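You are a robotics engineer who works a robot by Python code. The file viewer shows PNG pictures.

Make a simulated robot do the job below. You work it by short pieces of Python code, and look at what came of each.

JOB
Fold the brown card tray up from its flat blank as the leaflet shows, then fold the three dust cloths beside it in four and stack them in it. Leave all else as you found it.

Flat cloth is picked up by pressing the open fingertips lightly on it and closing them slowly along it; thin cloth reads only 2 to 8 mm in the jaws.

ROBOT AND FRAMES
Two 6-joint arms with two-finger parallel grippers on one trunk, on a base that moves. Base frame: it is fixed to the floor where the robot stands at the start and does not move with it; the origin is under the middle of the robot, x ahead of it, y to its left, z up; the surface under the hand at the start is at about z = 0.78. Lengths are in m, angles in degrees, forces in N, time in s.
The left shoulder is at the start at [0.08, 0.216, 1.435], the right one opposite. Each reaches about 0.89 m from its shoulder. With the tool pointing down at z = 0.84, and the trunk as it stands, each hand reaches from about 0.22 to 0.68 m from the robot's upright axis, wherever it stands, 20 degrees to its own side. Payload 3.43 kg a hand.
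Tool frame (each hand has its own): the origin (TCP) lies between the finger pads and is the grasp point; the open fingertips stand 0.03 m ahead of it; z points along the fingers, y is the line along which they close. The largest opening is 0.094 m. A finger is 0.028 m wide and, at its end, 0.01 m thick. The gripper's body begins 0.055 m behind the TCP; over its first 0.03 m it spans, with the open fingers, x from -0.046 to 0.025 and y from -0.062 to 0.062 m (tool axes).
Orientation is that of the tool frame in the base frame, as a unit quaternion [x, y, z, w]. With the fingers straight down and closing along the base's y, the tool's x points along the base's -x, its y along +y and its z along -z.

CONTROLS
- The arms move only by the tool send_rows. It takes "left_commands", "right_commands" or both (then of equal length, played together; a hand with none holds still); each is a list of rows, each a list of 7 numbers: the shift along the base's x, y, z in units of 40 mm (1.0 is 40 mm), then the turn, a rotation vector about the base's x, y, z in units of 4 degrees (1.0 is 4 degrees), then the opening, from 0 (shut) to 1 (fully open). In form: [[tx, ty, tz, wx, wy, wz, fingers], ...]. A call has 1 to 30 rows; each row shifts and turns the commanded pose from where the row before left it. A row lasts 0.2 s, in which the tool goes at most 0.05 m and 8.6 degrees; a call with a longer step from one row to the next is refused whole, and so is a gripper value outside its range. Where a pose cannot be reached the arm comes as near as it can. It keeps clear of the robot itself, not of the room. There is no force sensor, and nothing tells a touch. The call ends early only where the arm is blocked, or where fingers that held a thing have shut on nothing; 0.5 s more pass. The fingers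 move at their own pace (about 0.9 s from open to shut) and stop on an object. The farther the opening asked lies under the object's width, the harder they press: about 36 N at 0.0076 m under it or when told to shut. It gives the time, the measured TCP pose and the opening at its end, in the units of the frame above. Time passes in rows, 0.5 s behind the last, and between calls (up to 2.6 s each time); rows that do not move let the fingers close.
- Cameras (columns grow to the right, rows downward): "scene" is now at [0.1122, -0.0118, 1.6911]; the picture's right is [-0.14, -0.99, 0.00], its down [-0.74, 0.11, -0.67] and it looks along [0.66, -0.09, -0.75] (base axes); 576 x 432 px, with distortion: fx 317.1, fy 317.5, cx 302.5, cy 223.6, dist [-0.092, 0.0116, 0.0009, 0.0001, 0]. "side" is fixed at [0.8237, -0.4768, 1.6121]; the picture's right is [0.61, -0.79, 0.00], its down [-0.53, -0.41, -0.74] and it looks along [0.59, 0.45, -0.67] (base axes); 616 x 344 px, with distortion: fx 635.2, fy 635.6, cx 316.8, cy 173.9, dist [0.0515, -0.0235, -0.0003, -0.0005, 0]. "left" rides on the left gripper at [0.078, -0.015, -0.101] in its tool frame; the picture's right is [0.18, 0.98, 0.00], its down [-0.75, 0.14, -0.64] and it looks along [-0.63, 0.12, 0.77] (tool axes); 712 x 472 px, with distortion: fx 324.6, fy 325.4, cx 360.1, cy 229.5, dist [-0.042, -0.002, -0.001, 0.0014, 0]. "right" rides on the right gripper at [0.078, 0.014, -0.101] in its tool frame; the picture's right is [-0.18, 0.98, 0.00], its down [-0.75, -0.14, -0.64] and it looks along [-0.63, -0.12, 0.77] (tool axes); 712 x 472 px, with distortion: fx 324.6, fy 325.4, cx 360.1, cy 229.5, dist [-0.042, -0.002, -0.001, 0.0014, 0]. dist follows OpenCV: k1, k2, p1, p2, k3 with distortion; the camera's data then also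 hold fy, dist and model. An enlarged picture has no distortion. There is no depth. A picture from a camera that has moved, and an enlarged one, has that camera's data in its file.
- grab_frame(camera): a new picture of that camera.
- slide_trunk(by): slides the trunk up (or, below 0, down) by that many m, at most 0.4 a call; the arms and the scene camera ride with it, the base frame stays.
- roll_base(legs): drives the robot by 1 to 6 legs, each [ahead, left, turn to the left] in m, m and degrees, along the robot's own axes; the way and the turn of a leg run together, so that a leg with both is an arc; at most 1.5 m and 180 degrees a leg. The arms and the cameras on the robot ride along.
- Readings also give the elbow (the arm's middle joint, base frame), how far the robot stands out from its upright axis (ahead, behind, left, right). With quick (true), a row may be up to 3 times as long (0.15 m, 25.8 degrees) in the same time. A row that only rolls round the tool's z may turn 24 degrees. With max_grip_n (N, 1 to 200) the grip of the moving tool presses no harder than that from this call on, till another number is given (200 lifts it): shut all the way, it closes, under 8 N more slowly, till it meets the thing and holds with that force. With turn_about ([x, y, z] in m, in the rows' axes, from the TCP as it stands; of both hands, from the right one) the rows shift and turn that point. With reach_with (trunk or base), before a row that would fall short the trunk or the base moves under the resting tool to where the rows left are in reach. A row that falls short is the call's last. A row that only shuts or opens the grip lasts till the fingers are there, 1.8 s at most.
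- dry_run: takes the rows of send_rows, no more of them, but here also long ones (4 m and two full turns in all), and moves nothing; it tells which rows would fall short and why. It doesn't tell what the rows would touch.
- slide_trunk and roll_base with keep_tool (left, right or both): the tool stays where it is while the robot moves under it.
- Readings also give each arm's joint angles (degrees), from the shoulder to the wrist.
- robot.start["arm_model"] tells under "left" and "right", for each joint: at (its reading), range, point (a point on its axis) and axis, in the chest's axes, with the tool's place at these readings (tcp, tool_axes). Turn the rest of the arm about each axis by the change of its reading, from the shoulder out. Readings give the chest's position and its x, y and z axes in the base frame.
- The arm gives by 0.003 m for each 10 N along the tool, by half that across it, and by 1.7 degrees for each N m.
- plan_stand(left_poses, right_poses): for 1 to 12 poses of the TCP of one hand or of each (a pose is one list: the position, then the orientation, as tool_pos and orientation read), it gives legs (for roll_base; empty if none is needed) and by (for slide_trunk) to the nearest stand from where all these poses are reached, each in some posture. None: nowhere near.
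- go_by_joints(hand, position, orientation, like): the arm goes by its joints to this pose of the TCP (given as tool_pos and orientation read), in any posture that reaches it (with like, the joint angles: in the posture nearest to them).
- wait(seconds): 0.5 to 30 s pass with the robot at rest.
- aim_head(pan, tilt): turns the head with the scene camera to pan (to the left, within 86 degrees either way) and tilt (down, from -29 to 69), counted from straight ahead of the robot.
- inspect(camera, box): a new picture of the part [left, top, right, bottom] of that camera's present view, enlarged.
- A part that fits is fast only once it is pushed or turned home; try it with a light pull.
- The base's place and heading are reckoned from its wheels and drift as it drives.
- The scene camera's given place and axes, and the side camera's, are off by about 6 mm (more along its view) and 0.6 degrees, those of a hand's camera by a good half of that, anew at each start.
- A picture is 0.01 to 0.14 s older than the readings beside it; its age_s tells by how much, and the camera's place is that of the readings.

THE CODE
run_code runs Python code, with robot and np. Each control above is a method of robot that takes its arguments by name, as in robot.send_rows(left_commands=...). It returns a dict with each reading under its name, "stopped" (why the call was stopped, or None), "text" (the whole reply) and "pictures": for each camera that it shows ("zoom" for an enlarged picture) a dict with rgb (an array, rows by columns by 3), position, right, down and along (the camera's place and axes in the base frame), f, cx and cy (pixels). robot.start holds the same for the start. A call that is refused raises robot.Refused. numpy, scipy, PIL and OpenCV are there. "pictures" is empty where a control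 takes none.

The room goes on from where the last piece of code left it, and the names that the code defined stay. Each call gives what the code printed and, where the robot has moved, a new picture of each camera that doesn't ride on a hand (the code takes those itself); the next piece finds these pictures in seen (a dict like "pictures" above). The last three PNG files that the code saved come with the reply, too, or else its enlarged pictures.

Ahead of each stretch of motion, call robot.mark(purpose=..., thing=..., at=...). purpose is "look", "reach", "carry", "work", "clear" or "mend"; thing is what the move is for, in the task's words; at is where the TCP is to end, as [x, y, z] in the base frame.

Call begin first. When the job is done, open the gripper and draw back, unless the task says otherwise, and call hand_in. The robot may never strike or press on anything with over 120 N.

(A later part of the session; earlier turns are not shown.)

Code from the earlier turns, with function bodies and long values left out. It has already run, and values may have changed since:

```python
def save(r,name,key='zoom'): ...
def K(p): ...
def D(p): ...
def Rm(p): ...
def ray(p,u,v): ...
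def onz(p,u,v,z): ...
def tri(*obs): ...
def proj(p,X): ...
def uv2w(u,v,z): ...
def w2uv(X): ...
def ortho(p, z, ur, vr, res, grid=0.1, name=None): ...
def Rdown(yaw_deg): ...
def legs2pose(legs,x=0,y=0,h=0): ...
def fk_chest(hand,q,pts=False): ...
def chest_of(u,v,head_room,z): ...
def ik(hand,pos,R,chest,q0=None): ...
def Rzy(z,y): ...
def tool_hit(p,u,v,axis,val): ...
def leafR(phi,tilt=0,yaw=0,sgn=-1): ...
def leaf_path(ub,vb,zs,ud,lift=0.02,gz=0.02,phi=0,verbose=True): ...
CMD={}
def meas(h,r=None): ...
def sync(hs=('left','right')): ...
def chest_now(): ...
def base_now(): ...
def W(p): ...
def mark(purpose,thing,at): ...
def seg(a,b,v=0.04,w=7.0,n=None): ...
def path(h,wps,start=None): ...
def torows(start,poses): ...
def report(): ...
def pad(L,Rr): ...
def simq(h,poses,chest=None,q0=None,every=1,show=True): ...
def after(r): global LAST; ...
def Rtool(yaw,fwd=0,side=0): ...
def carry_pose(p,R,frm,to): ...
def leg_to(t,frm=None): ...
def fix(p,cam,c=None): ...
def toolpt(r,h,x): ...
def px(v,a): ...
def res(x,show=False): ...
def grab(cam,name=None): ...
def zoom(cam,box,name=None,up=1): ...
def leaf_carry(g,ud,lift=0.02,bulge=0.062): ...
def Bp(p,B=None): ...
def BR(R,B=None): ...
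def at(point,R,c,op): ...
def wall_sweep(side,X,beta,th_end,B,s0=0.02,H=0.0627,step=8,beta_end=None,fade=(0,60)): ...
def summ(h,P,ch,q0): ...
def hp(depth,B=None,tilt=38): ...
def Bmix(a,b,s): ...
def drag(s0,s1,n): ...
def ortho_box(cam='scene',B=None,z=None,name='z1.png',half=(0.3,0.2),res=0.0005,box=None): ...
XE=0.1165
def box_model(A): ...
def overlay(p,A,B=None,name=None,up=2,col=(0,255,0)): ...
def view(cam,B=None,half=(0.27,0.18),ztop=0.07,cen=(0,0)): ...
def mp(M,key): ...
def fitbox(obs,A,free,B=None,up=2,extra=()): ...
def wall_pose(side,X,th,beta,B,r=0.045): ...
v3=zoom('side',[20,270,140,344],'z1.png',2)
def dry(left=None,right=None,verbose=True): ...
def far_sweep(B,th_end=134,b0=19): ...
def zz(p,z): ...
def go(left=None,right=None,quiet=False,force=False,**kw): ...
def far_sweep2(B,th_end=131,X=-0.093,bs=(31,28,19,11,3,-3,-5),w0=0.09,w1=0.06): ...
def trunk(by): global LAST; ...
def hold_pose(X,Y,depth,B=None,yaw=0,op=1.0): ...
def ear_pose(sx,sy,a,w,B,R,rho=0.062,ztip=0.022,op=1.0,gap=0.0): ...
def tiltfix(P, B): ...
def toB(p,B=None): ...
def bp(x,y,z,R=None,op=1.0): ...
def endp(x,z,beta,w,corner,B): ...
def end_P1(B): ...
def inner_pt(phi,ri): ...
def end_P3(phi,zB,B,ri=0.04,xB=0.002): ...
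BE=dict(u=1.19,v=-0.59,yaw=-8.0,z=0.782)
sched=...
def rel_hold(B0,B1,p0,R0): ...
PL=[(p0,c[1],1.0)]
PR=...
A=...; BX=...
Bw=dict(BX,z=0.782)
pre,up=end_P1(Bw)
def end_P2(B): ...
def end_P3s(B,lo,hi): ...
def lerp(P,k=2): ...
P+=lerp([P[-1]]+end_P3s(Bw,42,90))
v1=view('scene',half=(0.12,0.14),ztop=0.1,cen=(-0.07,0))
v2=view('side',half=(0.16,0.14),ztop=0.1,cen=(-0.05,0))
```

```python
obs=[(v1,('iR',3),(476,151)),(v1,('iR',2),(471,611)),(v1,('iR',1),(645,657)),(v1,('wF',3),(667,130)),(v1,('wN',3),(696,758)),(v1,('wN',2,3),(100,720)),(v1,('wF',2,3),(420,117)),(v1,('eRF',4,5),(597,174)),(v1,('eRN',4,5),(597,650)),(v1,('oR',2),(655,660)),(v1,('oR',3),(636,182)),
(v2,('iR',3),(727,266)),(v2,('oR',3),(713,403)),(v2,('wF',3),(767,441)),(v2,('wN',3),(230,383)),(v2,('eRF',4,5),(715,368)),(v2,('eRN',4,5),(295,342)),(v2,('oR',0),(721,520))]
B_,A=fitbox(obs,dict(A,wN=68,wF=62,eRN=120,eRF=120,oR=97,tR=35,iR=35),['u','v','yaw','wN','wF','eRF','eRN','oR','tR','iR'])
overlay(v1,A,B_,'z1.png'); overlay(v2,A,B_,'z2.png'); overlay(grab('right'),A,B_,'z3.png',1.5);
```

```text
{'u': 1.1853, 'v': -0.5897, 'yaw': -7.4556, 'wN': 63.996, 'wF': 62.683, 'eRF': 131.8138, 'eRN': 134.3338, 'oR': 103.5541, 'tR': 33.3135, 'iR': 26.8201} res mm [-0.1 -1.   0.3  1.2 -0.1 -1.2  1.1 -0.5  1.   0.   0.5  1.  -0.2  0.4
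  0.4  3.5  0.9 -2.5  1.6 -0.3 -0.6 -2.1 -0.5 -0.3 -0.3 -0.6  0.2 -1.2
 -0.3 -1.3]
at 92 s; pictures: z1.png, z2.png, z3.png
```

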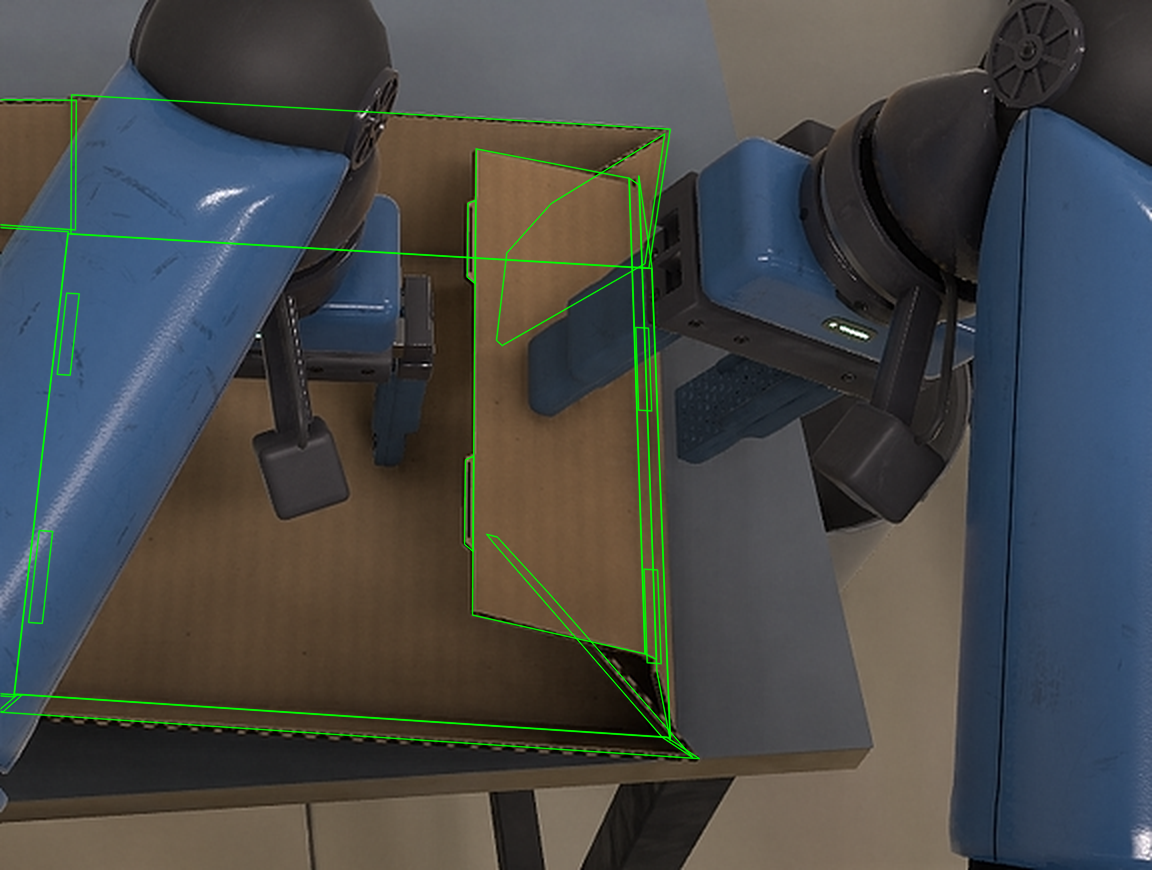

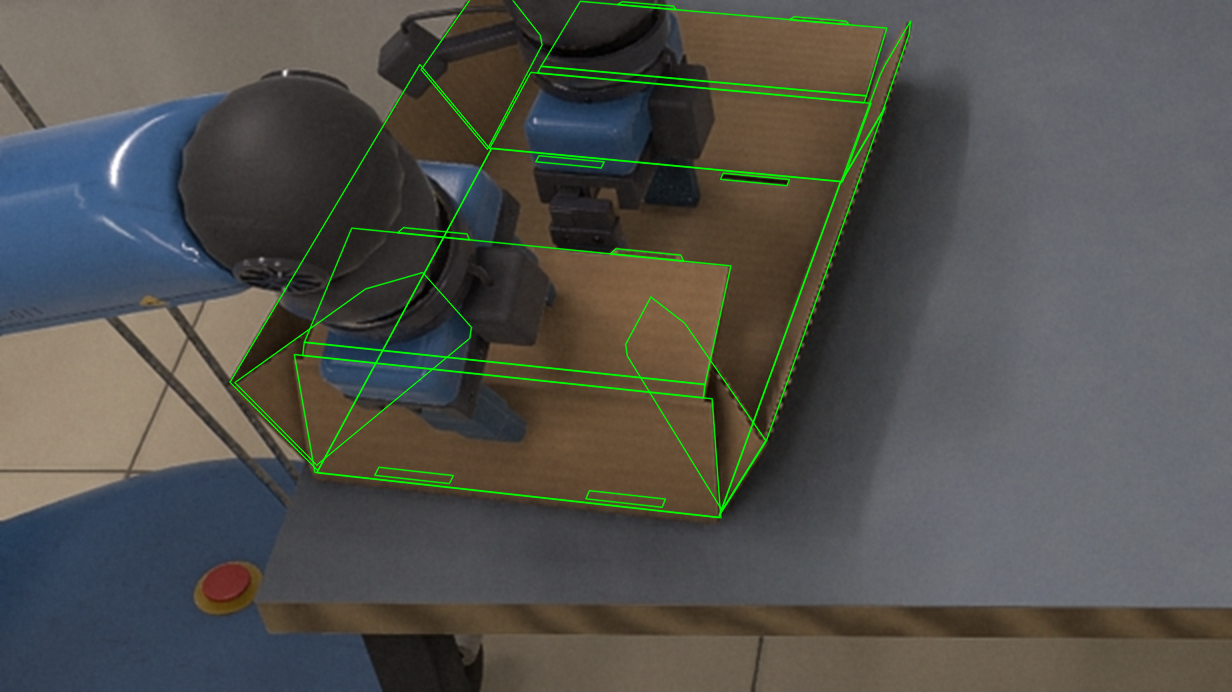

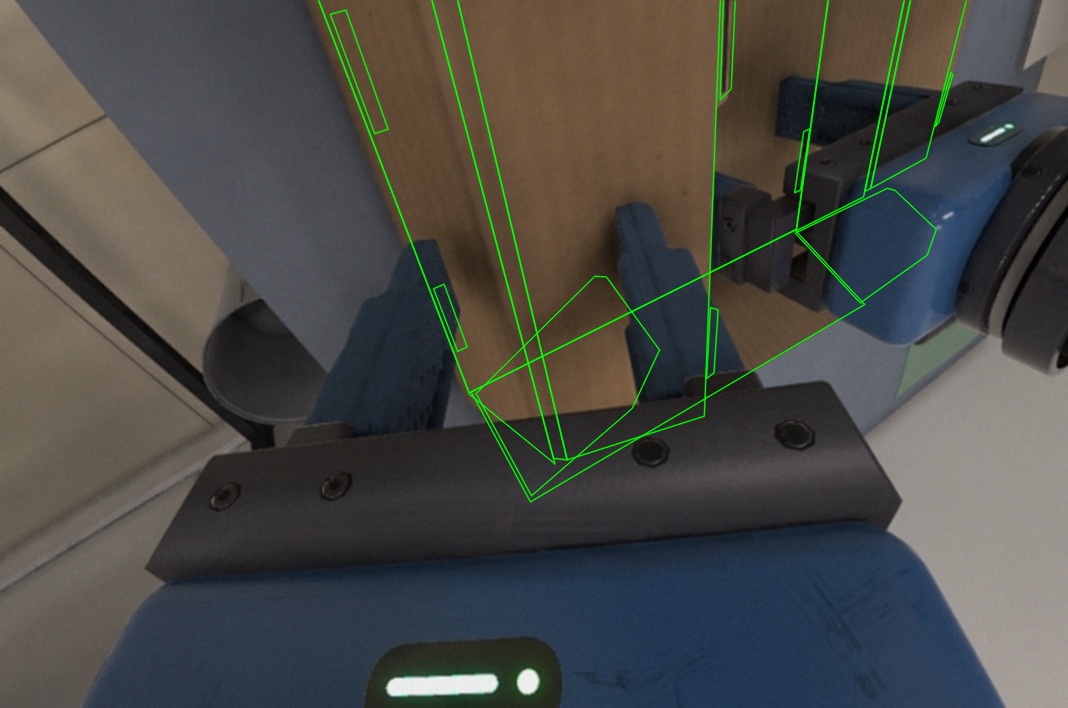

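```python
P=[endp(x,z,b,w,'B',Bw) for x,z,b,w in ((0.007,0.047,32,0.052),(0.009,0.048,39,0.051),(0.009,0.048,46,0.051),(0.008,0.048,53,0.052),(0.007,0.048,60,0.055),(0.006,0.048,66,0.059),(0.006,0.048,71,0.062))]
mark('mend','right inner wall of the tray, ease back',P[-1][0]); go(right=P)
A.update(oR=85,tR=16,iR=16,eRN=88,eRF=88)
v1=view('scene',half=(0.12,0.14),ztop=0.1,cen=(-0.07,0)); v2=view('side',half=(0.16,0.14),ztop=0.1,cen=(-0.05,0))
overlay(v1,{},dict(BX,z=-5),'z1.png'); overlay(v2,A,BX,'z2.png'); grab('left','z3.png');
```

```text
left [ 1.2187 -0.6075  0.8127] err mm [-3.8  0.3 13. ] deg 0.4 w 0.0932 q [-31.7, 22.4, 0.0, 75.5, 0.0, -97.7, 26.5]
right [ 1.0457 -0.572   0.8701] err mm [-0.3 -0.2  1. ] deg 0.3 w 0.0622 q [28.0, 9.4, 0.0, 79.5, 69.4, -109.9, -8.4]
t 93.3 chest z 1.3299 stopped None
at 93 s; pictures: scene, side, z1.png, z2.png, z3.png
```

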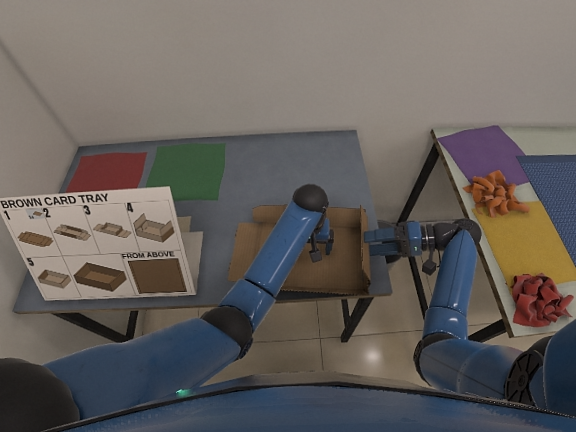

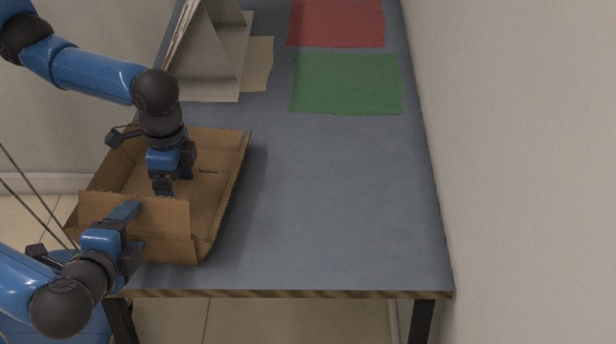

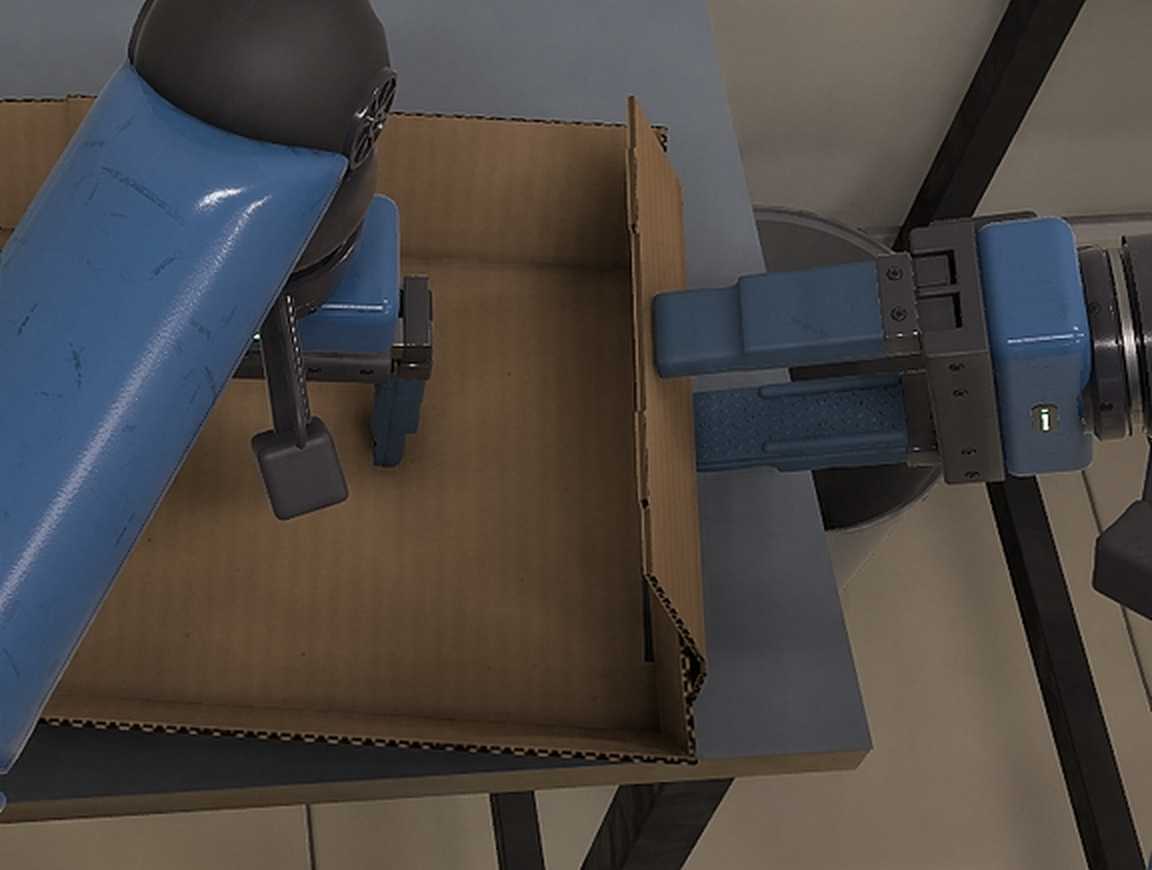

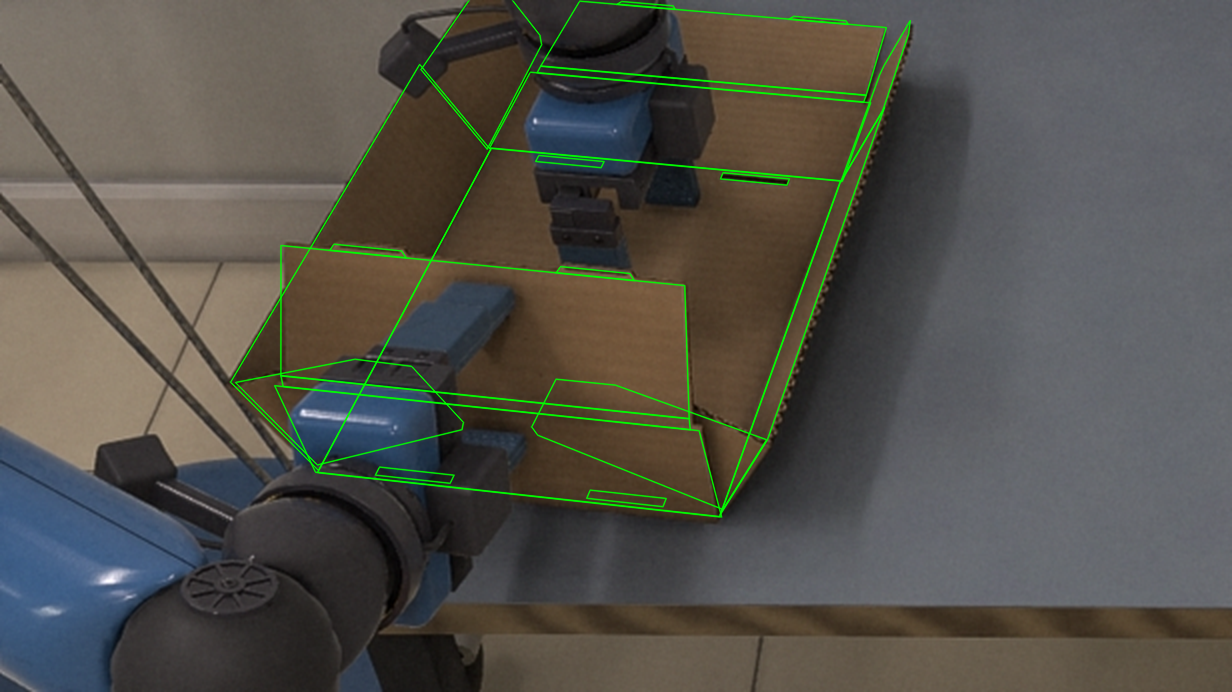

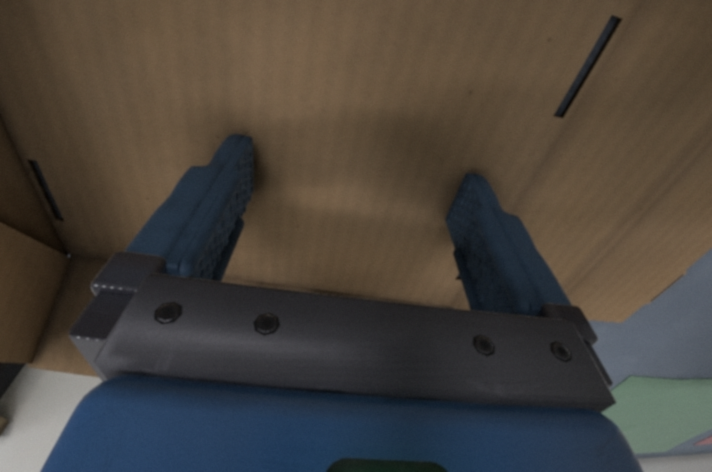

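```python
def inner_pt(phi,ri,th1=90):
    dr=lambda a: np.array([np.cos(np.radians(a)),np.sin(np.radians(a))])
    h=np.array([0,-0.0011])+0.0655*dr(th1)+0.006*dr(th1+phi/2); d=dr(th1+phi)
    return h+ri*d+0.0011*np.array([d[1],-d[0]])
def end_P3(T,zB,B,ri,th1,gapB=0.0):
    xB=zB/np.tan(np.radians(th1))+0.0012+gapB
    Apt=inner_pt(T-th1,ri,th1); dv=Apt-np.array([xB,zB]); beta=np.degrees(np.arctan2(dv[1],-dv[0])); L=np.linalg.norm(dv)
    w=L-0.010*np.clip((180-T-beta)/10+0.5,0,1)
    return endp(xB,zB,beta,w,'B',B),beta,w
S1_=[(123,0.048,0.048,84),(131,0.048,0.048,83),(139,0.048,0.047,83),(147,0.048,0.047,83),(155,0.048,0.046,83),(162,0.048,0.046,83)]
R_=[end_P3(T,z,Bw,r,t1) for T,z,r,t1 in S1_]; print([(s_[0],round(float(b),1),round(float(w),4)) for s_,(_,b,w) in zip(S1_,R_)])
P=[r[0] for r in R_]
mark('work','right inner wall of the tray, fold over the ears',P[-1][0]); go(right=P)
A.update(oR=83,tR=39,iR=39,eRN=98,eRF=98,wN=70,wF=70)
v1=view('scene',half=(0.12,0.14),ztop=0.1,cen=(-0.07,0)); v2=view('side',half=(0.16,0.14),ztop=0.1,cen=(-0.05,0))
overlay(v1,{},dict(BX,z=-5),'z1.png'); overlay(v2,A,BX,'z2.png'); grab('left','z3.png');
```

```text
[(123, 67.5, 0.0679), (131, 61.7, 0.0665), (139, 55.9, 0.0642), (147, 49.8, 0.0627), (155, 43.9, 0.06), (162, 38.4, 0.0584)]
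left [ 1.2188 -0.6074  0.8127] err mm [-3.8  0.3 13. ] deg 0.5 w 0.0932 q [-31.7, 22.5, 0.0, 75.4, -0.1, -97.6, 26.5]
right [ 1.0666 -0.5744  0.8745] err mm [-0.7  0.1  2.9] deg 0.6 w 0.0588 q [16.1, 5.9, 0.0, 101.4, 40.9, -109.2, 3.9]
t 94.8 chest z 1.3299 stopped None
at 95 s; pictures: scene, side, z1.png, z2.png, z3.png
```

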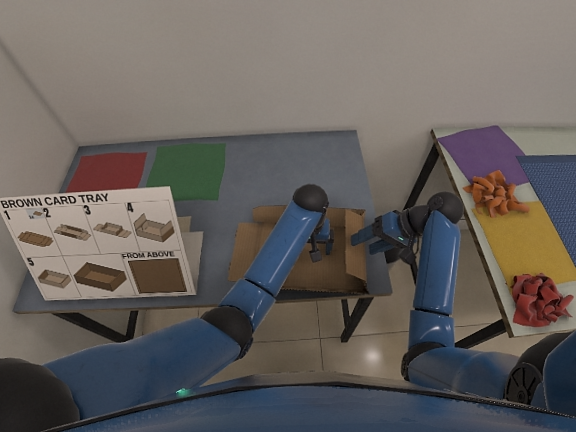

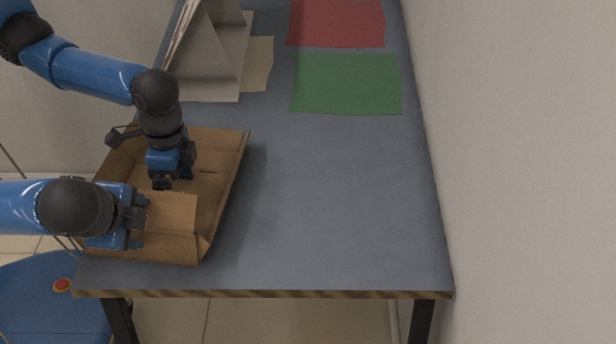

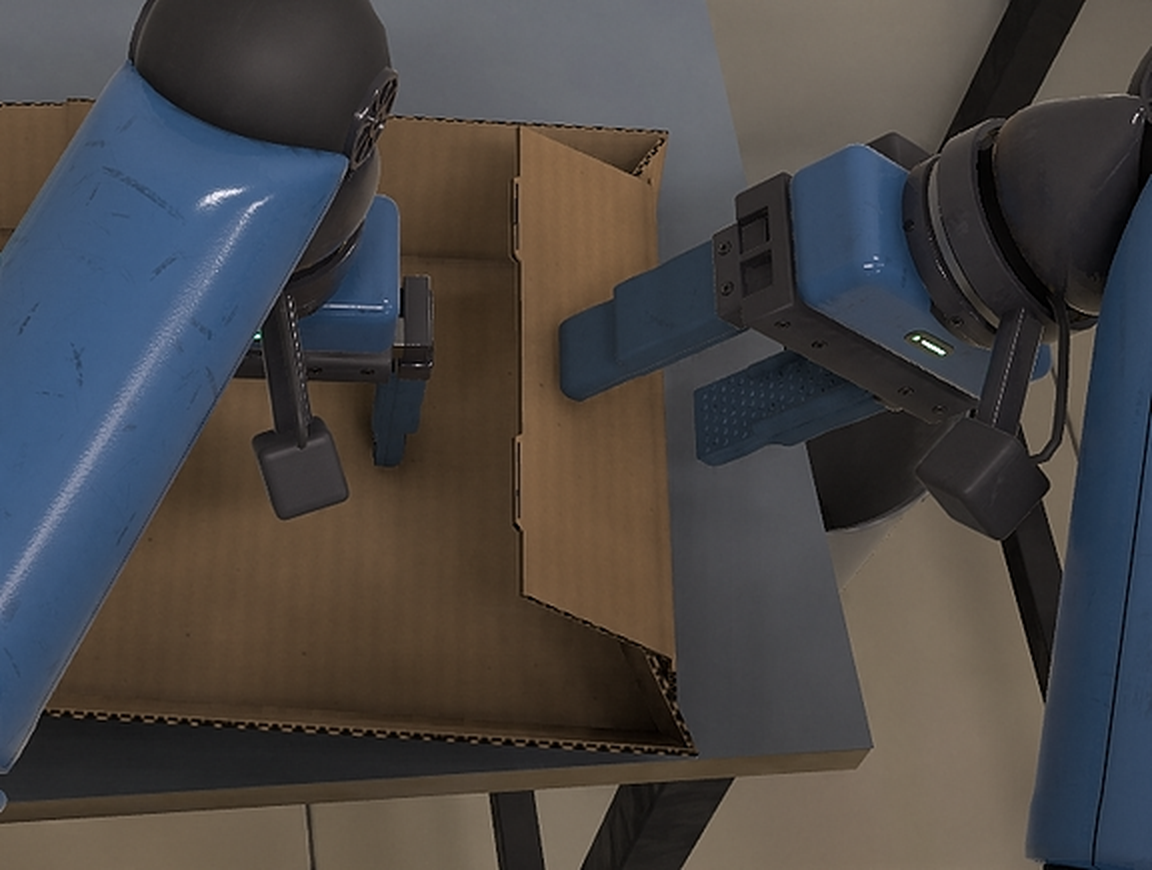

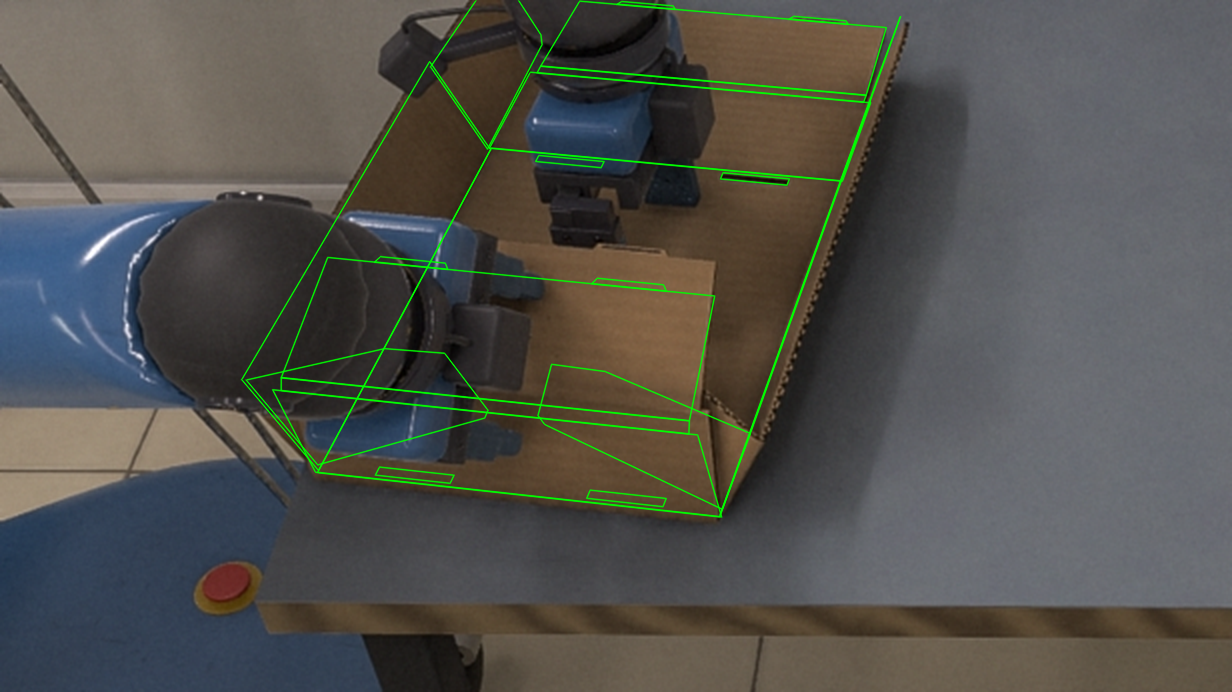

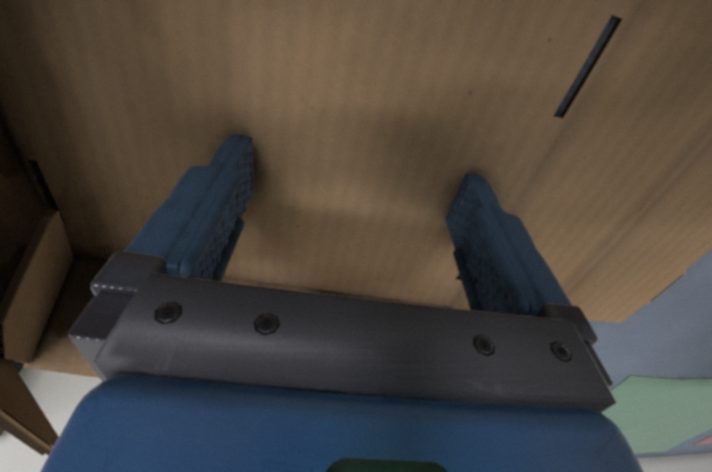

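```python
obs=[(v1,('iR',3),(521,126)),(v1,('iR',2),(524,596)),(v1,('iR',1),(665,657)),(v1,('wF',3),(667,131)),(v1,('wN',3),(696,753)),(v1,('wN',2,3),(100,716)),(v1,('wF',2,3),(420,119)),(v1,('eRF',4,5),(635,172)),(v1,('eRN',4,5),(651,660)),(v1,('oR',2),(677,670)),(v1,('oR',3),(654,183)),
(v2,('iR',3),(716,262)),(v2,('oR',3),(709,412)),(v2,('wF',3),(764,440)),(v2,('eRF',4,5),(706,394))]
B_,A=fitbox(obs,dict(A,wN=66,wF=64,eRN=110,eRF=110,oR=97,tR=25,iR=25),['wN','wF','eRF','eRN','oR','tR','iR'])
def fing(h='right',B=None):
    p,R,w=meas(h); o={}
    for k,cy in (('Ao',w/2+0.01),('Ap',w/2),('B',-w/2)):
        q=toB(p+R.apply([0,cy,0.03]),B or Bw); o[k]=(round(float(-q[0]-XE),4),round(float(q[2]),4))
    return o
print(fing(), [inner_pt(A['tR']+A['iR'],r,A['oR']) for r in (0.03,0.035,0.04)])
overlay(grab('left'),A,BX,'z3.png',1.5); zoom('left',[0,130,240,450],'z2.png',1.5);
```

```text
{'wN': 65.2442, 'wF': 64.1979, 'eRF': 114.4498, 'eRN': 116.0365, 'oR': 96.8216, 'tR': 71.5345, 'iR': -23.8827} res mm [-0.1 -0.5 -0.   0.4 -1.  -0.2  0.8 -0.2  1.   0.3  0.3  1.  -1.1 -0.
  0.9  0.1  1.5 -3.3  0.6 -0.6 -0.8 -1.8 -0.3 -0.8  1.2]
{'Ao': (-0.046, 0.0938), 'Ap': (-0.0382, 0.0875), 'B': (0.0077, 0.0507)} [array([-0.0346,  0.0874]), array([-0.0387,  0.0903]), array([-0.0428,  0.0932])]
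at 95 s; pictures: z3.png, z2.png
```

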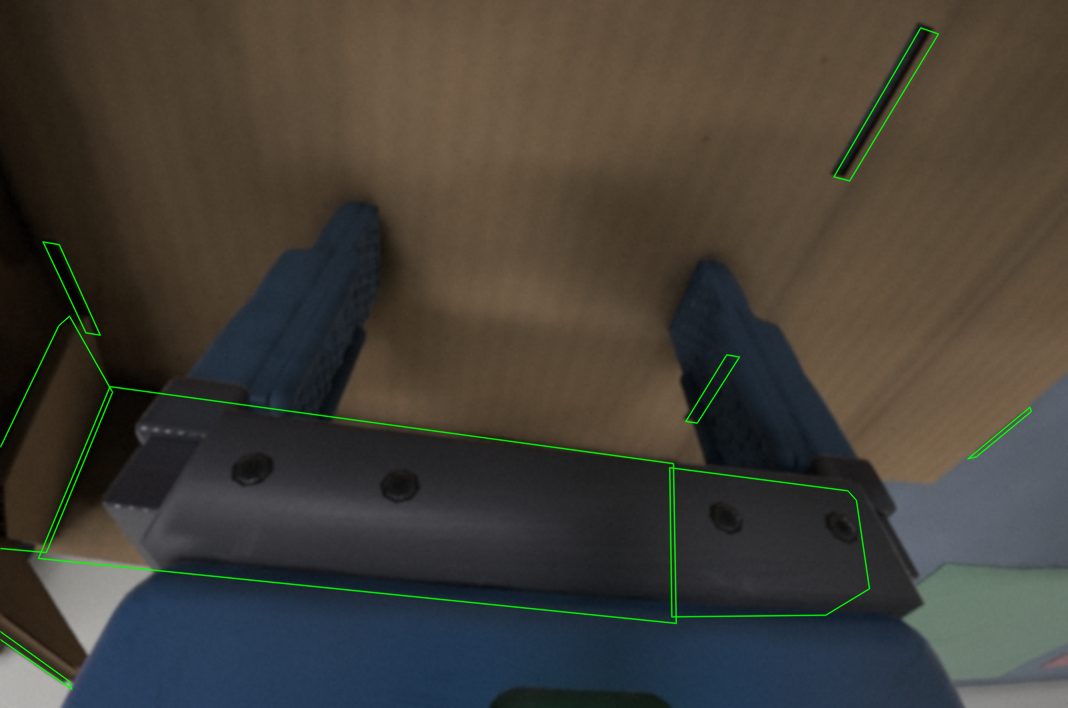

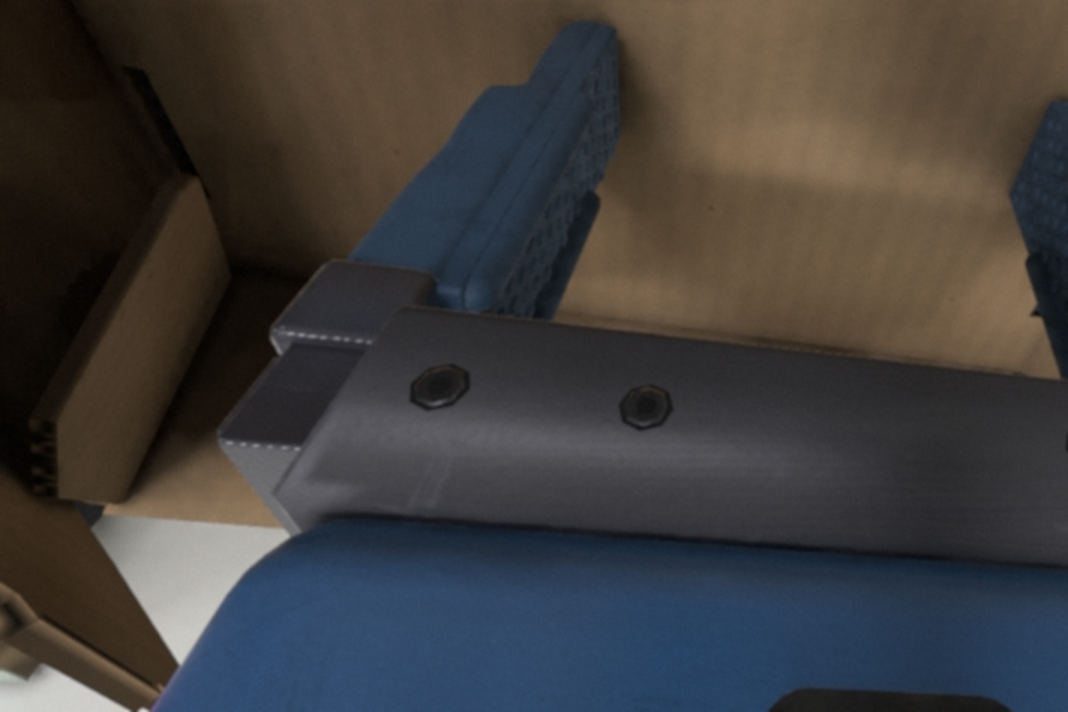

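```python
def AB(Apt,Bpt,B):
    dv=np.array(Apt)-np.array(Bpt); beta=np.degrees(np.arctan2(dv[1],-dv[0])); return endp(Bpt[0],Bpt[1],beta,np.linalg.norm(dv),'B',B)
dn=np.array([0,-0.003])
K_=[(inner_pt(54,0.033,99)+dn,(0.007,0.047)),(inner_pt(60,0.033,101)+dn,(0.005,0.046)),(inner_pt(67,0.033,101)+dn,(0.005,0.045)),(inner_pt(74,0.032,96)+dn,(0.008,0.044)),(inner_pt(81,0.032,90)+dn,(0.011,0.043)),(inner_pt(88,0.031,84)+dn,(0.014,0.042)),(inner_pt(95,0.031,77)+dn,(0.017,0.041))]
P=[AB(a,b_,Bw) for a,b_ in K_]; print([(a.round(3),round(p[2]*0.094,3)) for (a,_),p in zip(K_,P)])
mark('work','right inner wall of the tray, crease its top',P[-1][0]); go(right=P); print(fing())
A.update(oR=79,tR=46,iR=46,eRN=105,eRF=105,wN=75,wF=75)
def look(A):
    global v1,v2,v3
    v1=view('scene',half=(0.12,0.14),ztop=0.1,cen=(-0.07,0)); v2=view('side',half=(0.16,0.14),ztop=0.1,cen=(-0.05,0))
    overlay(v1,{},dict(BX,z=-5),'z1.png'); overlay(v2,A,BX,'z2.png'); v3=grab('left'); overlay(v3,A,BX,'z3.png',1.5)
look(A)
```

```text
[(array([-0.043,  0.081]), np.float64(0.06)), (array([-0.047,  0.077]), np.float64(0.061)), (array([-0.049,  0.072]), np.float64(0.06)), (array([-0.042,  0.072]), np.float64(0.058)), (array([-0.035,  0.072]), np.float64(0.055)), (array([-0.027,  0.071]), np.float64(0.051)), (array([-0.019,  0.07 ]), np.float64(0.046))]
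left [ 1.2188 -0.6074  0.8127] err mm [-3.8  0.3 13. ] deg 0.5 w 0.0936 q [-31.7, 22.5, 0.0, 75.4, -0.1, -97.6, 26.4]
right [ 1.0519 -0.5723  0.8646] err mm [-0.6  0.3  3.7] deg 0.8 w 0.047 q [18.5, 6.0, 0.0, 99.4, 41.1, -108.9, 1.0]
t 96.5 chest z 1.3299 stopped None
{'Ao': (-0.0266, 0.0807), 'Ap': (-0.0189, 0.0743), 'B': (0.0175, 0.0445)}
at 97 s; pictures: scene, side, z1.png, z2.png, z3.png
```

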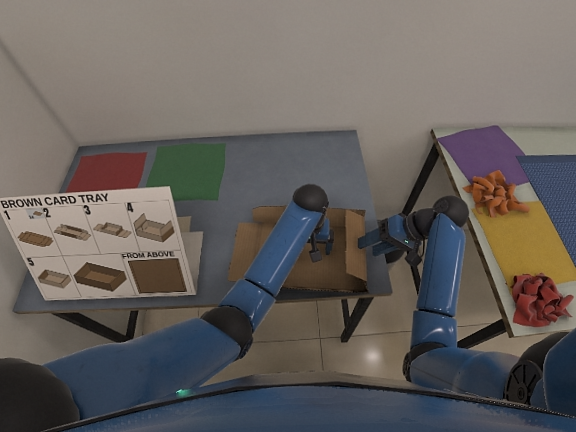

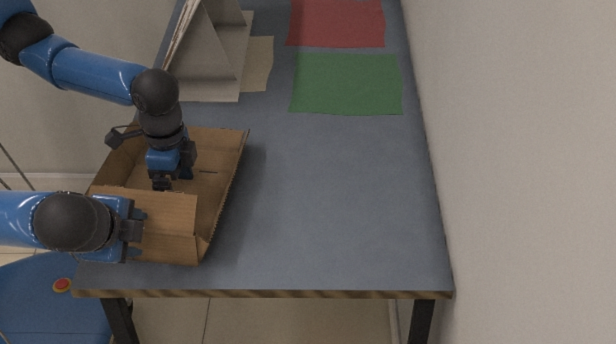

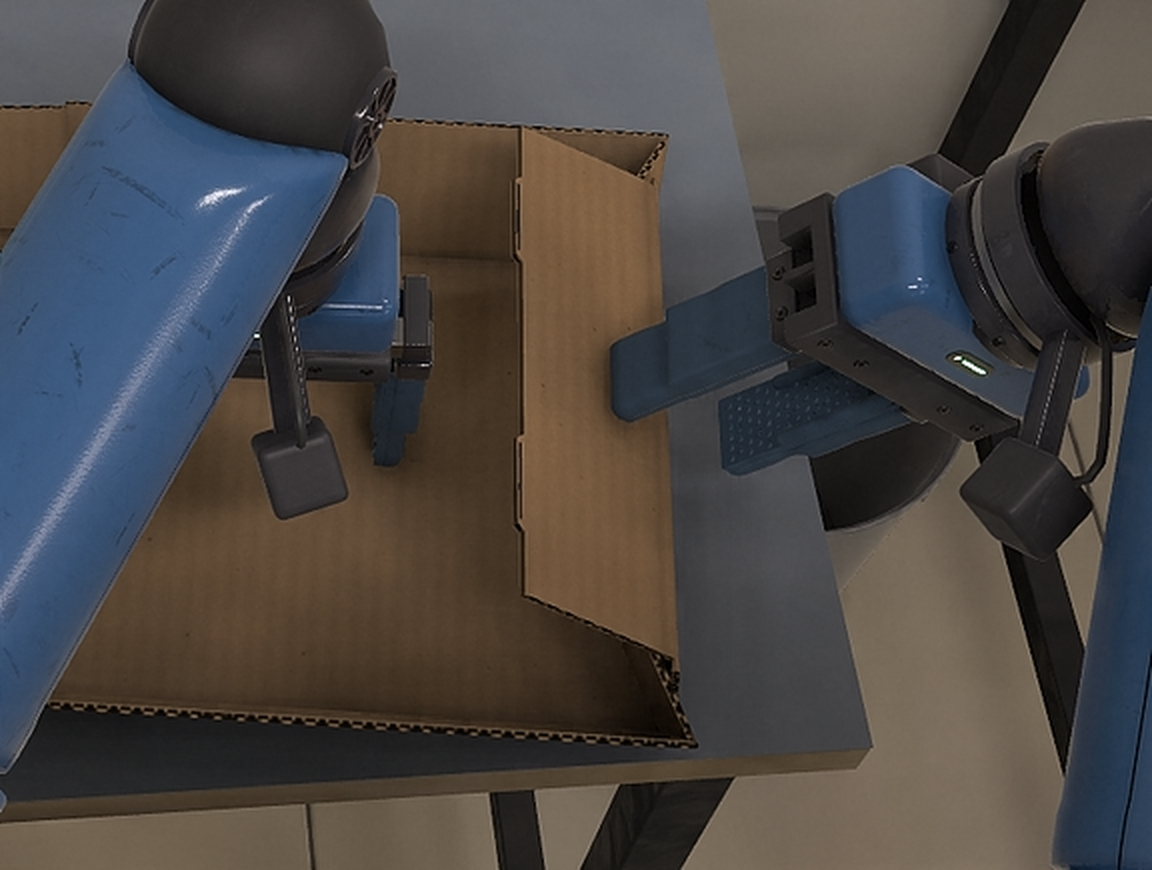

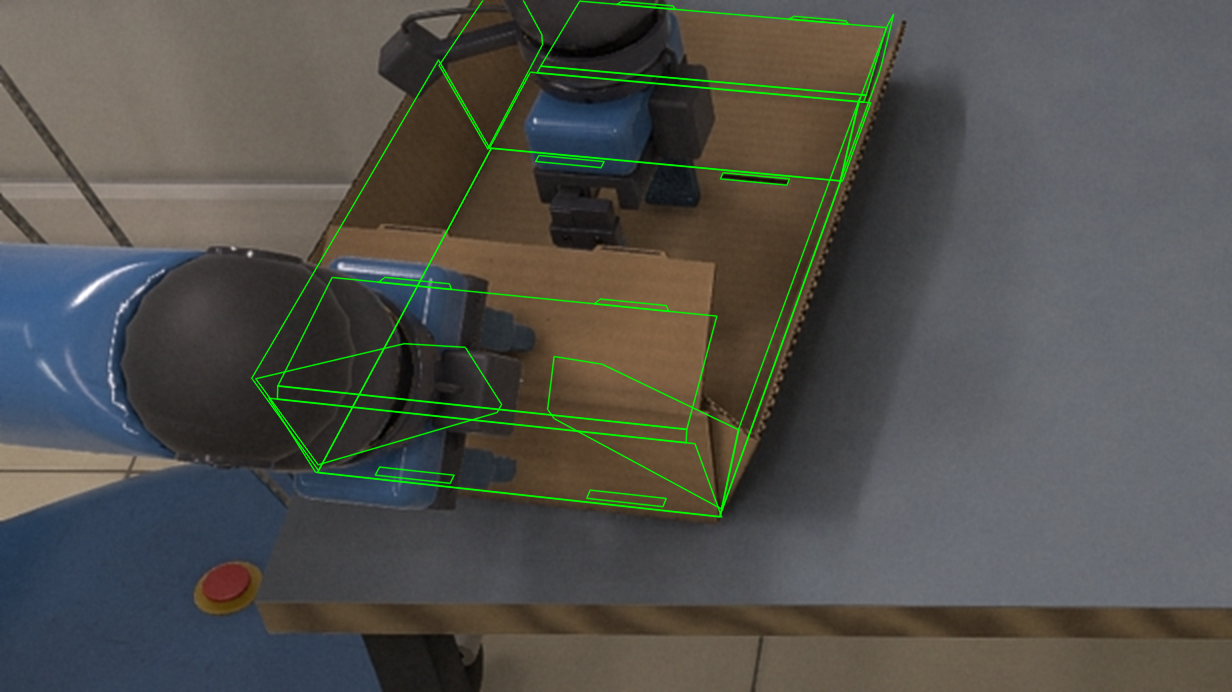

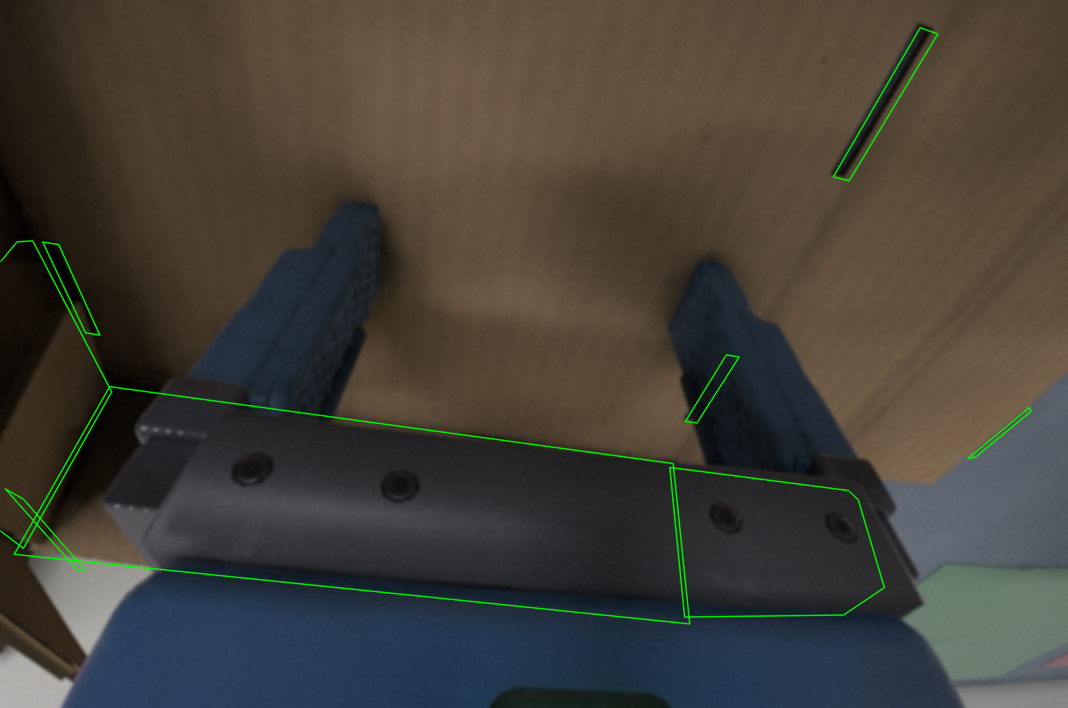

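```python
PR=[endp(x,z,b,w,'Ao',Bw) for x,z,b,w in ((-0.018,0.090,45,0.05),(-0.004,0.100,52,0.054),(0.014,0.106,59,0.058),(0.032,0.108,64,0.06),(0.048,0.107,66,0.06))]
def wallgrip(X,Y,z,op,B=None): return (zz(Bp([X,Y,0],B),z),BR(Rtool(-90),B),op)
c=CMD['left']; m=meas('left')
g0=wallgrip(0.02,0.113,0.885,0.45)
PL=[c]*4+path('left',[(zz(m[0],0.825),None,1.0,0.03),(zz(m[0]+[0,0.01,0],0.87),BR(Rtool(-20)),0.8,0.03,8.3),(g0[0],g0[1],0.45,0.03,8.3),(zz(g0[0],0.8160),None,0.45,0.025)])
mark('reach','near long wall of the tray, hold it upright',PL[-1][0]); go(PL,PR)
A.update(oR=54,tR=17,iR=17,eRN=70,eRF=70,wN=67,wF=66)
look(A)
```

```text
dry: left hand would fall short: row 16 (row 16: joint 5 at its end (1 is at the shoulder); short by 0.014 m and 8.0 degrees; another posture of the arm reaches the last pose; with reach_with the robot looks for a place from which the rows are in reach)
right hand would fall short: row 5 (row 5: joint 5 at its end (1 is at the shoulder); short by 0.006 m and 1.0 degrees; the last pose is in reach with the trunk moved by 0.05 m; with reach_with the robot looks for a place from which the rows are in reach)
Traceback (most recent call last):
  File "code67", line 7, in <module>
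    mark('reach','near long wall of the tray, hold it upright',PL[-1][0]); go(PL,PR)
                                                                           ~~^^^^^^^
  File "code45", line 7, in go
    if not force and not dry(left,right,False): raise RuntimeError('dry run failed')
                                                ^^^^^^^^^^^^^^^^^^^^^^^^^^^^^^^^^^^^
RuntimeError: dry run failed
at 97 s; pictures: scene, side
```

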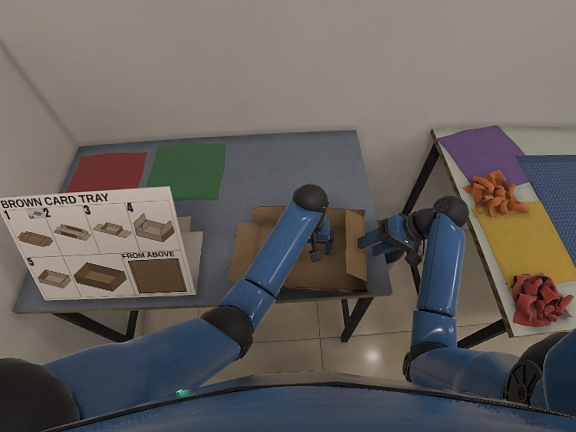

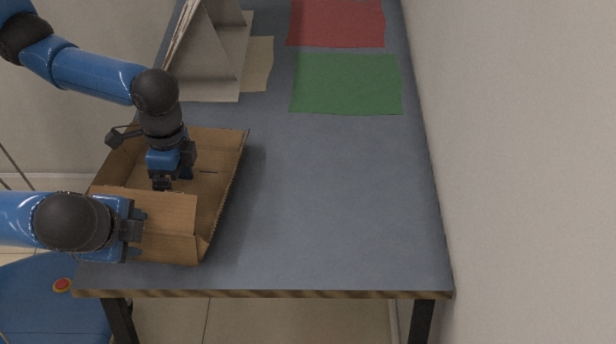

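```python
PR=[endp(x,z,b,w,'Ao',Bw) for x,z,b,w in ((-0.018,0.090,45,0.05),(-0.004,0.100,50,0.052),(0.014,0.105,54,0.054),(0.032,0.106,56,0.054),(0.048,0.105,57,0.054))]
PL=[c]*4+path('left',[(zz(m[0],0.825),None,1.0,0.03),(zz(m[0]+[0,0.015,0],0.865),BR(Rtool(-30,3)),0.7,0.03,8.3),(zz(g0[0],0.880)+[0,0.004,0],BR(Rtool(-90,9)),0.45,0.03,8.3),(zz(g0[0],0.85)+[0,0.002,0],BR(Rtool(-90,4)),0.45,0.03),(zz(g0[0],0.8160),g0[1],0.45,0.02)])
summ('left',PL,chest_now(),None)
mark('reach','near long wall of the tray, hold it upright',PL[-1][0]); go(PL,PR)
A.update(oR=54,tR=17,iR=17,eRN=70,eRF=70,wN=67,wF=66)
look(A)
```

```text
j1 -45.0 -31.0 j4 73.0 113.0 j5 -6.0 0.0 j6 -110.0 -96.0 j7 -55.0 26.0 maxerr 0.0
dry: right hand would fall short: row 5 (row 5: joint 5 at its end (1 is at the shoulder); short by 0.009 m and 1.0 degrees; the last pose is in reach with the trunk moved by 0.05 m; with reach_with the robot looks for a place from which the rows are in reach)
Traceback (most recent call last):
  File "code68", line 5, in <module>
    mark('reach','near long wall of the tray, hold it upright',PL[-1][0]); go(PL,PR)
                                                                           ~~^^^^^^^
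  File "code45", line 7, in go
    if not force and not dry(left,right,False): raise RuntimeError('dry run failed')
                                                ^^^^^^^^^^^^^^^^^^^^^^^^^^^^^^^^^^^^
RuntimeError: dry run failed
at 97 s; pictures: scene, side
```

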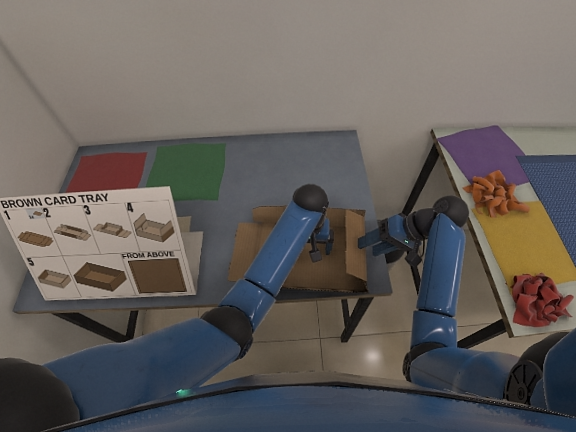

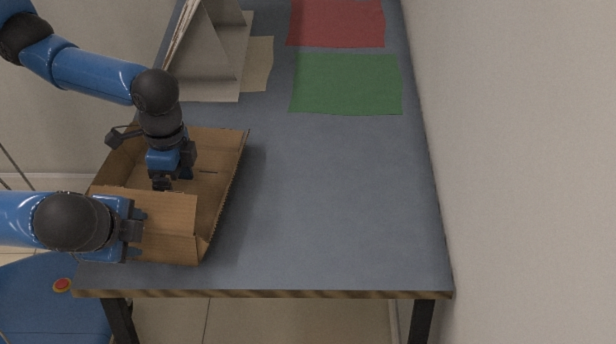

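```python
def endp(x,z,beta,w,corner,B,fwd=0):
    cy={'Ao':w/2+0.010,'Ap':w/2,'B':-w/2,'M':0}[corner]
    return at(Bp([-XE-x,0,z],B),BR(Rtool(0,fwd,beta),B),[0,cy,0.03],w/0.094)
PR=[endp(x,z,b,w,'Ao',Bw,f) for x,z,b,w,f in ((-0.018,0.090,45,0.05,0),(-0.004,0.100,50,0.052,1),(0.014,0.105,54,0.054,3),(0.032,0.106,56,0.054,5),(0.048,0.105,57,0.054,7))]
mark('reach','near long wall of the tray, hold it upright',PL[-1][0]); go(PL,PR)
A.update(oR=54,tR=17,iR=17,eRN=70,eRF=70,wN=67,wF=66)
look(A)
```

```text
left [ 1.2195 -0.4797  0.8154] err mm [-0.4  0.6 -0.6] deg 0.2 w 0.0418 q [-42.0, 5.8, 0.0, 99.4, -0.2, -105.2, -54.9]
right [ 0.9782 -0.5592  0.8736] err mm [0.1 0.1 1.4] deg 0.2 w 0.0536 q [35.8, 7.5, 0.0, 90.8, 58.1, -111.8, -8.8]
t 101.8 chest z 1.3298 stopped None
at 102 s; pictures: scene, side, z1.png, z2.png, z3.png
```

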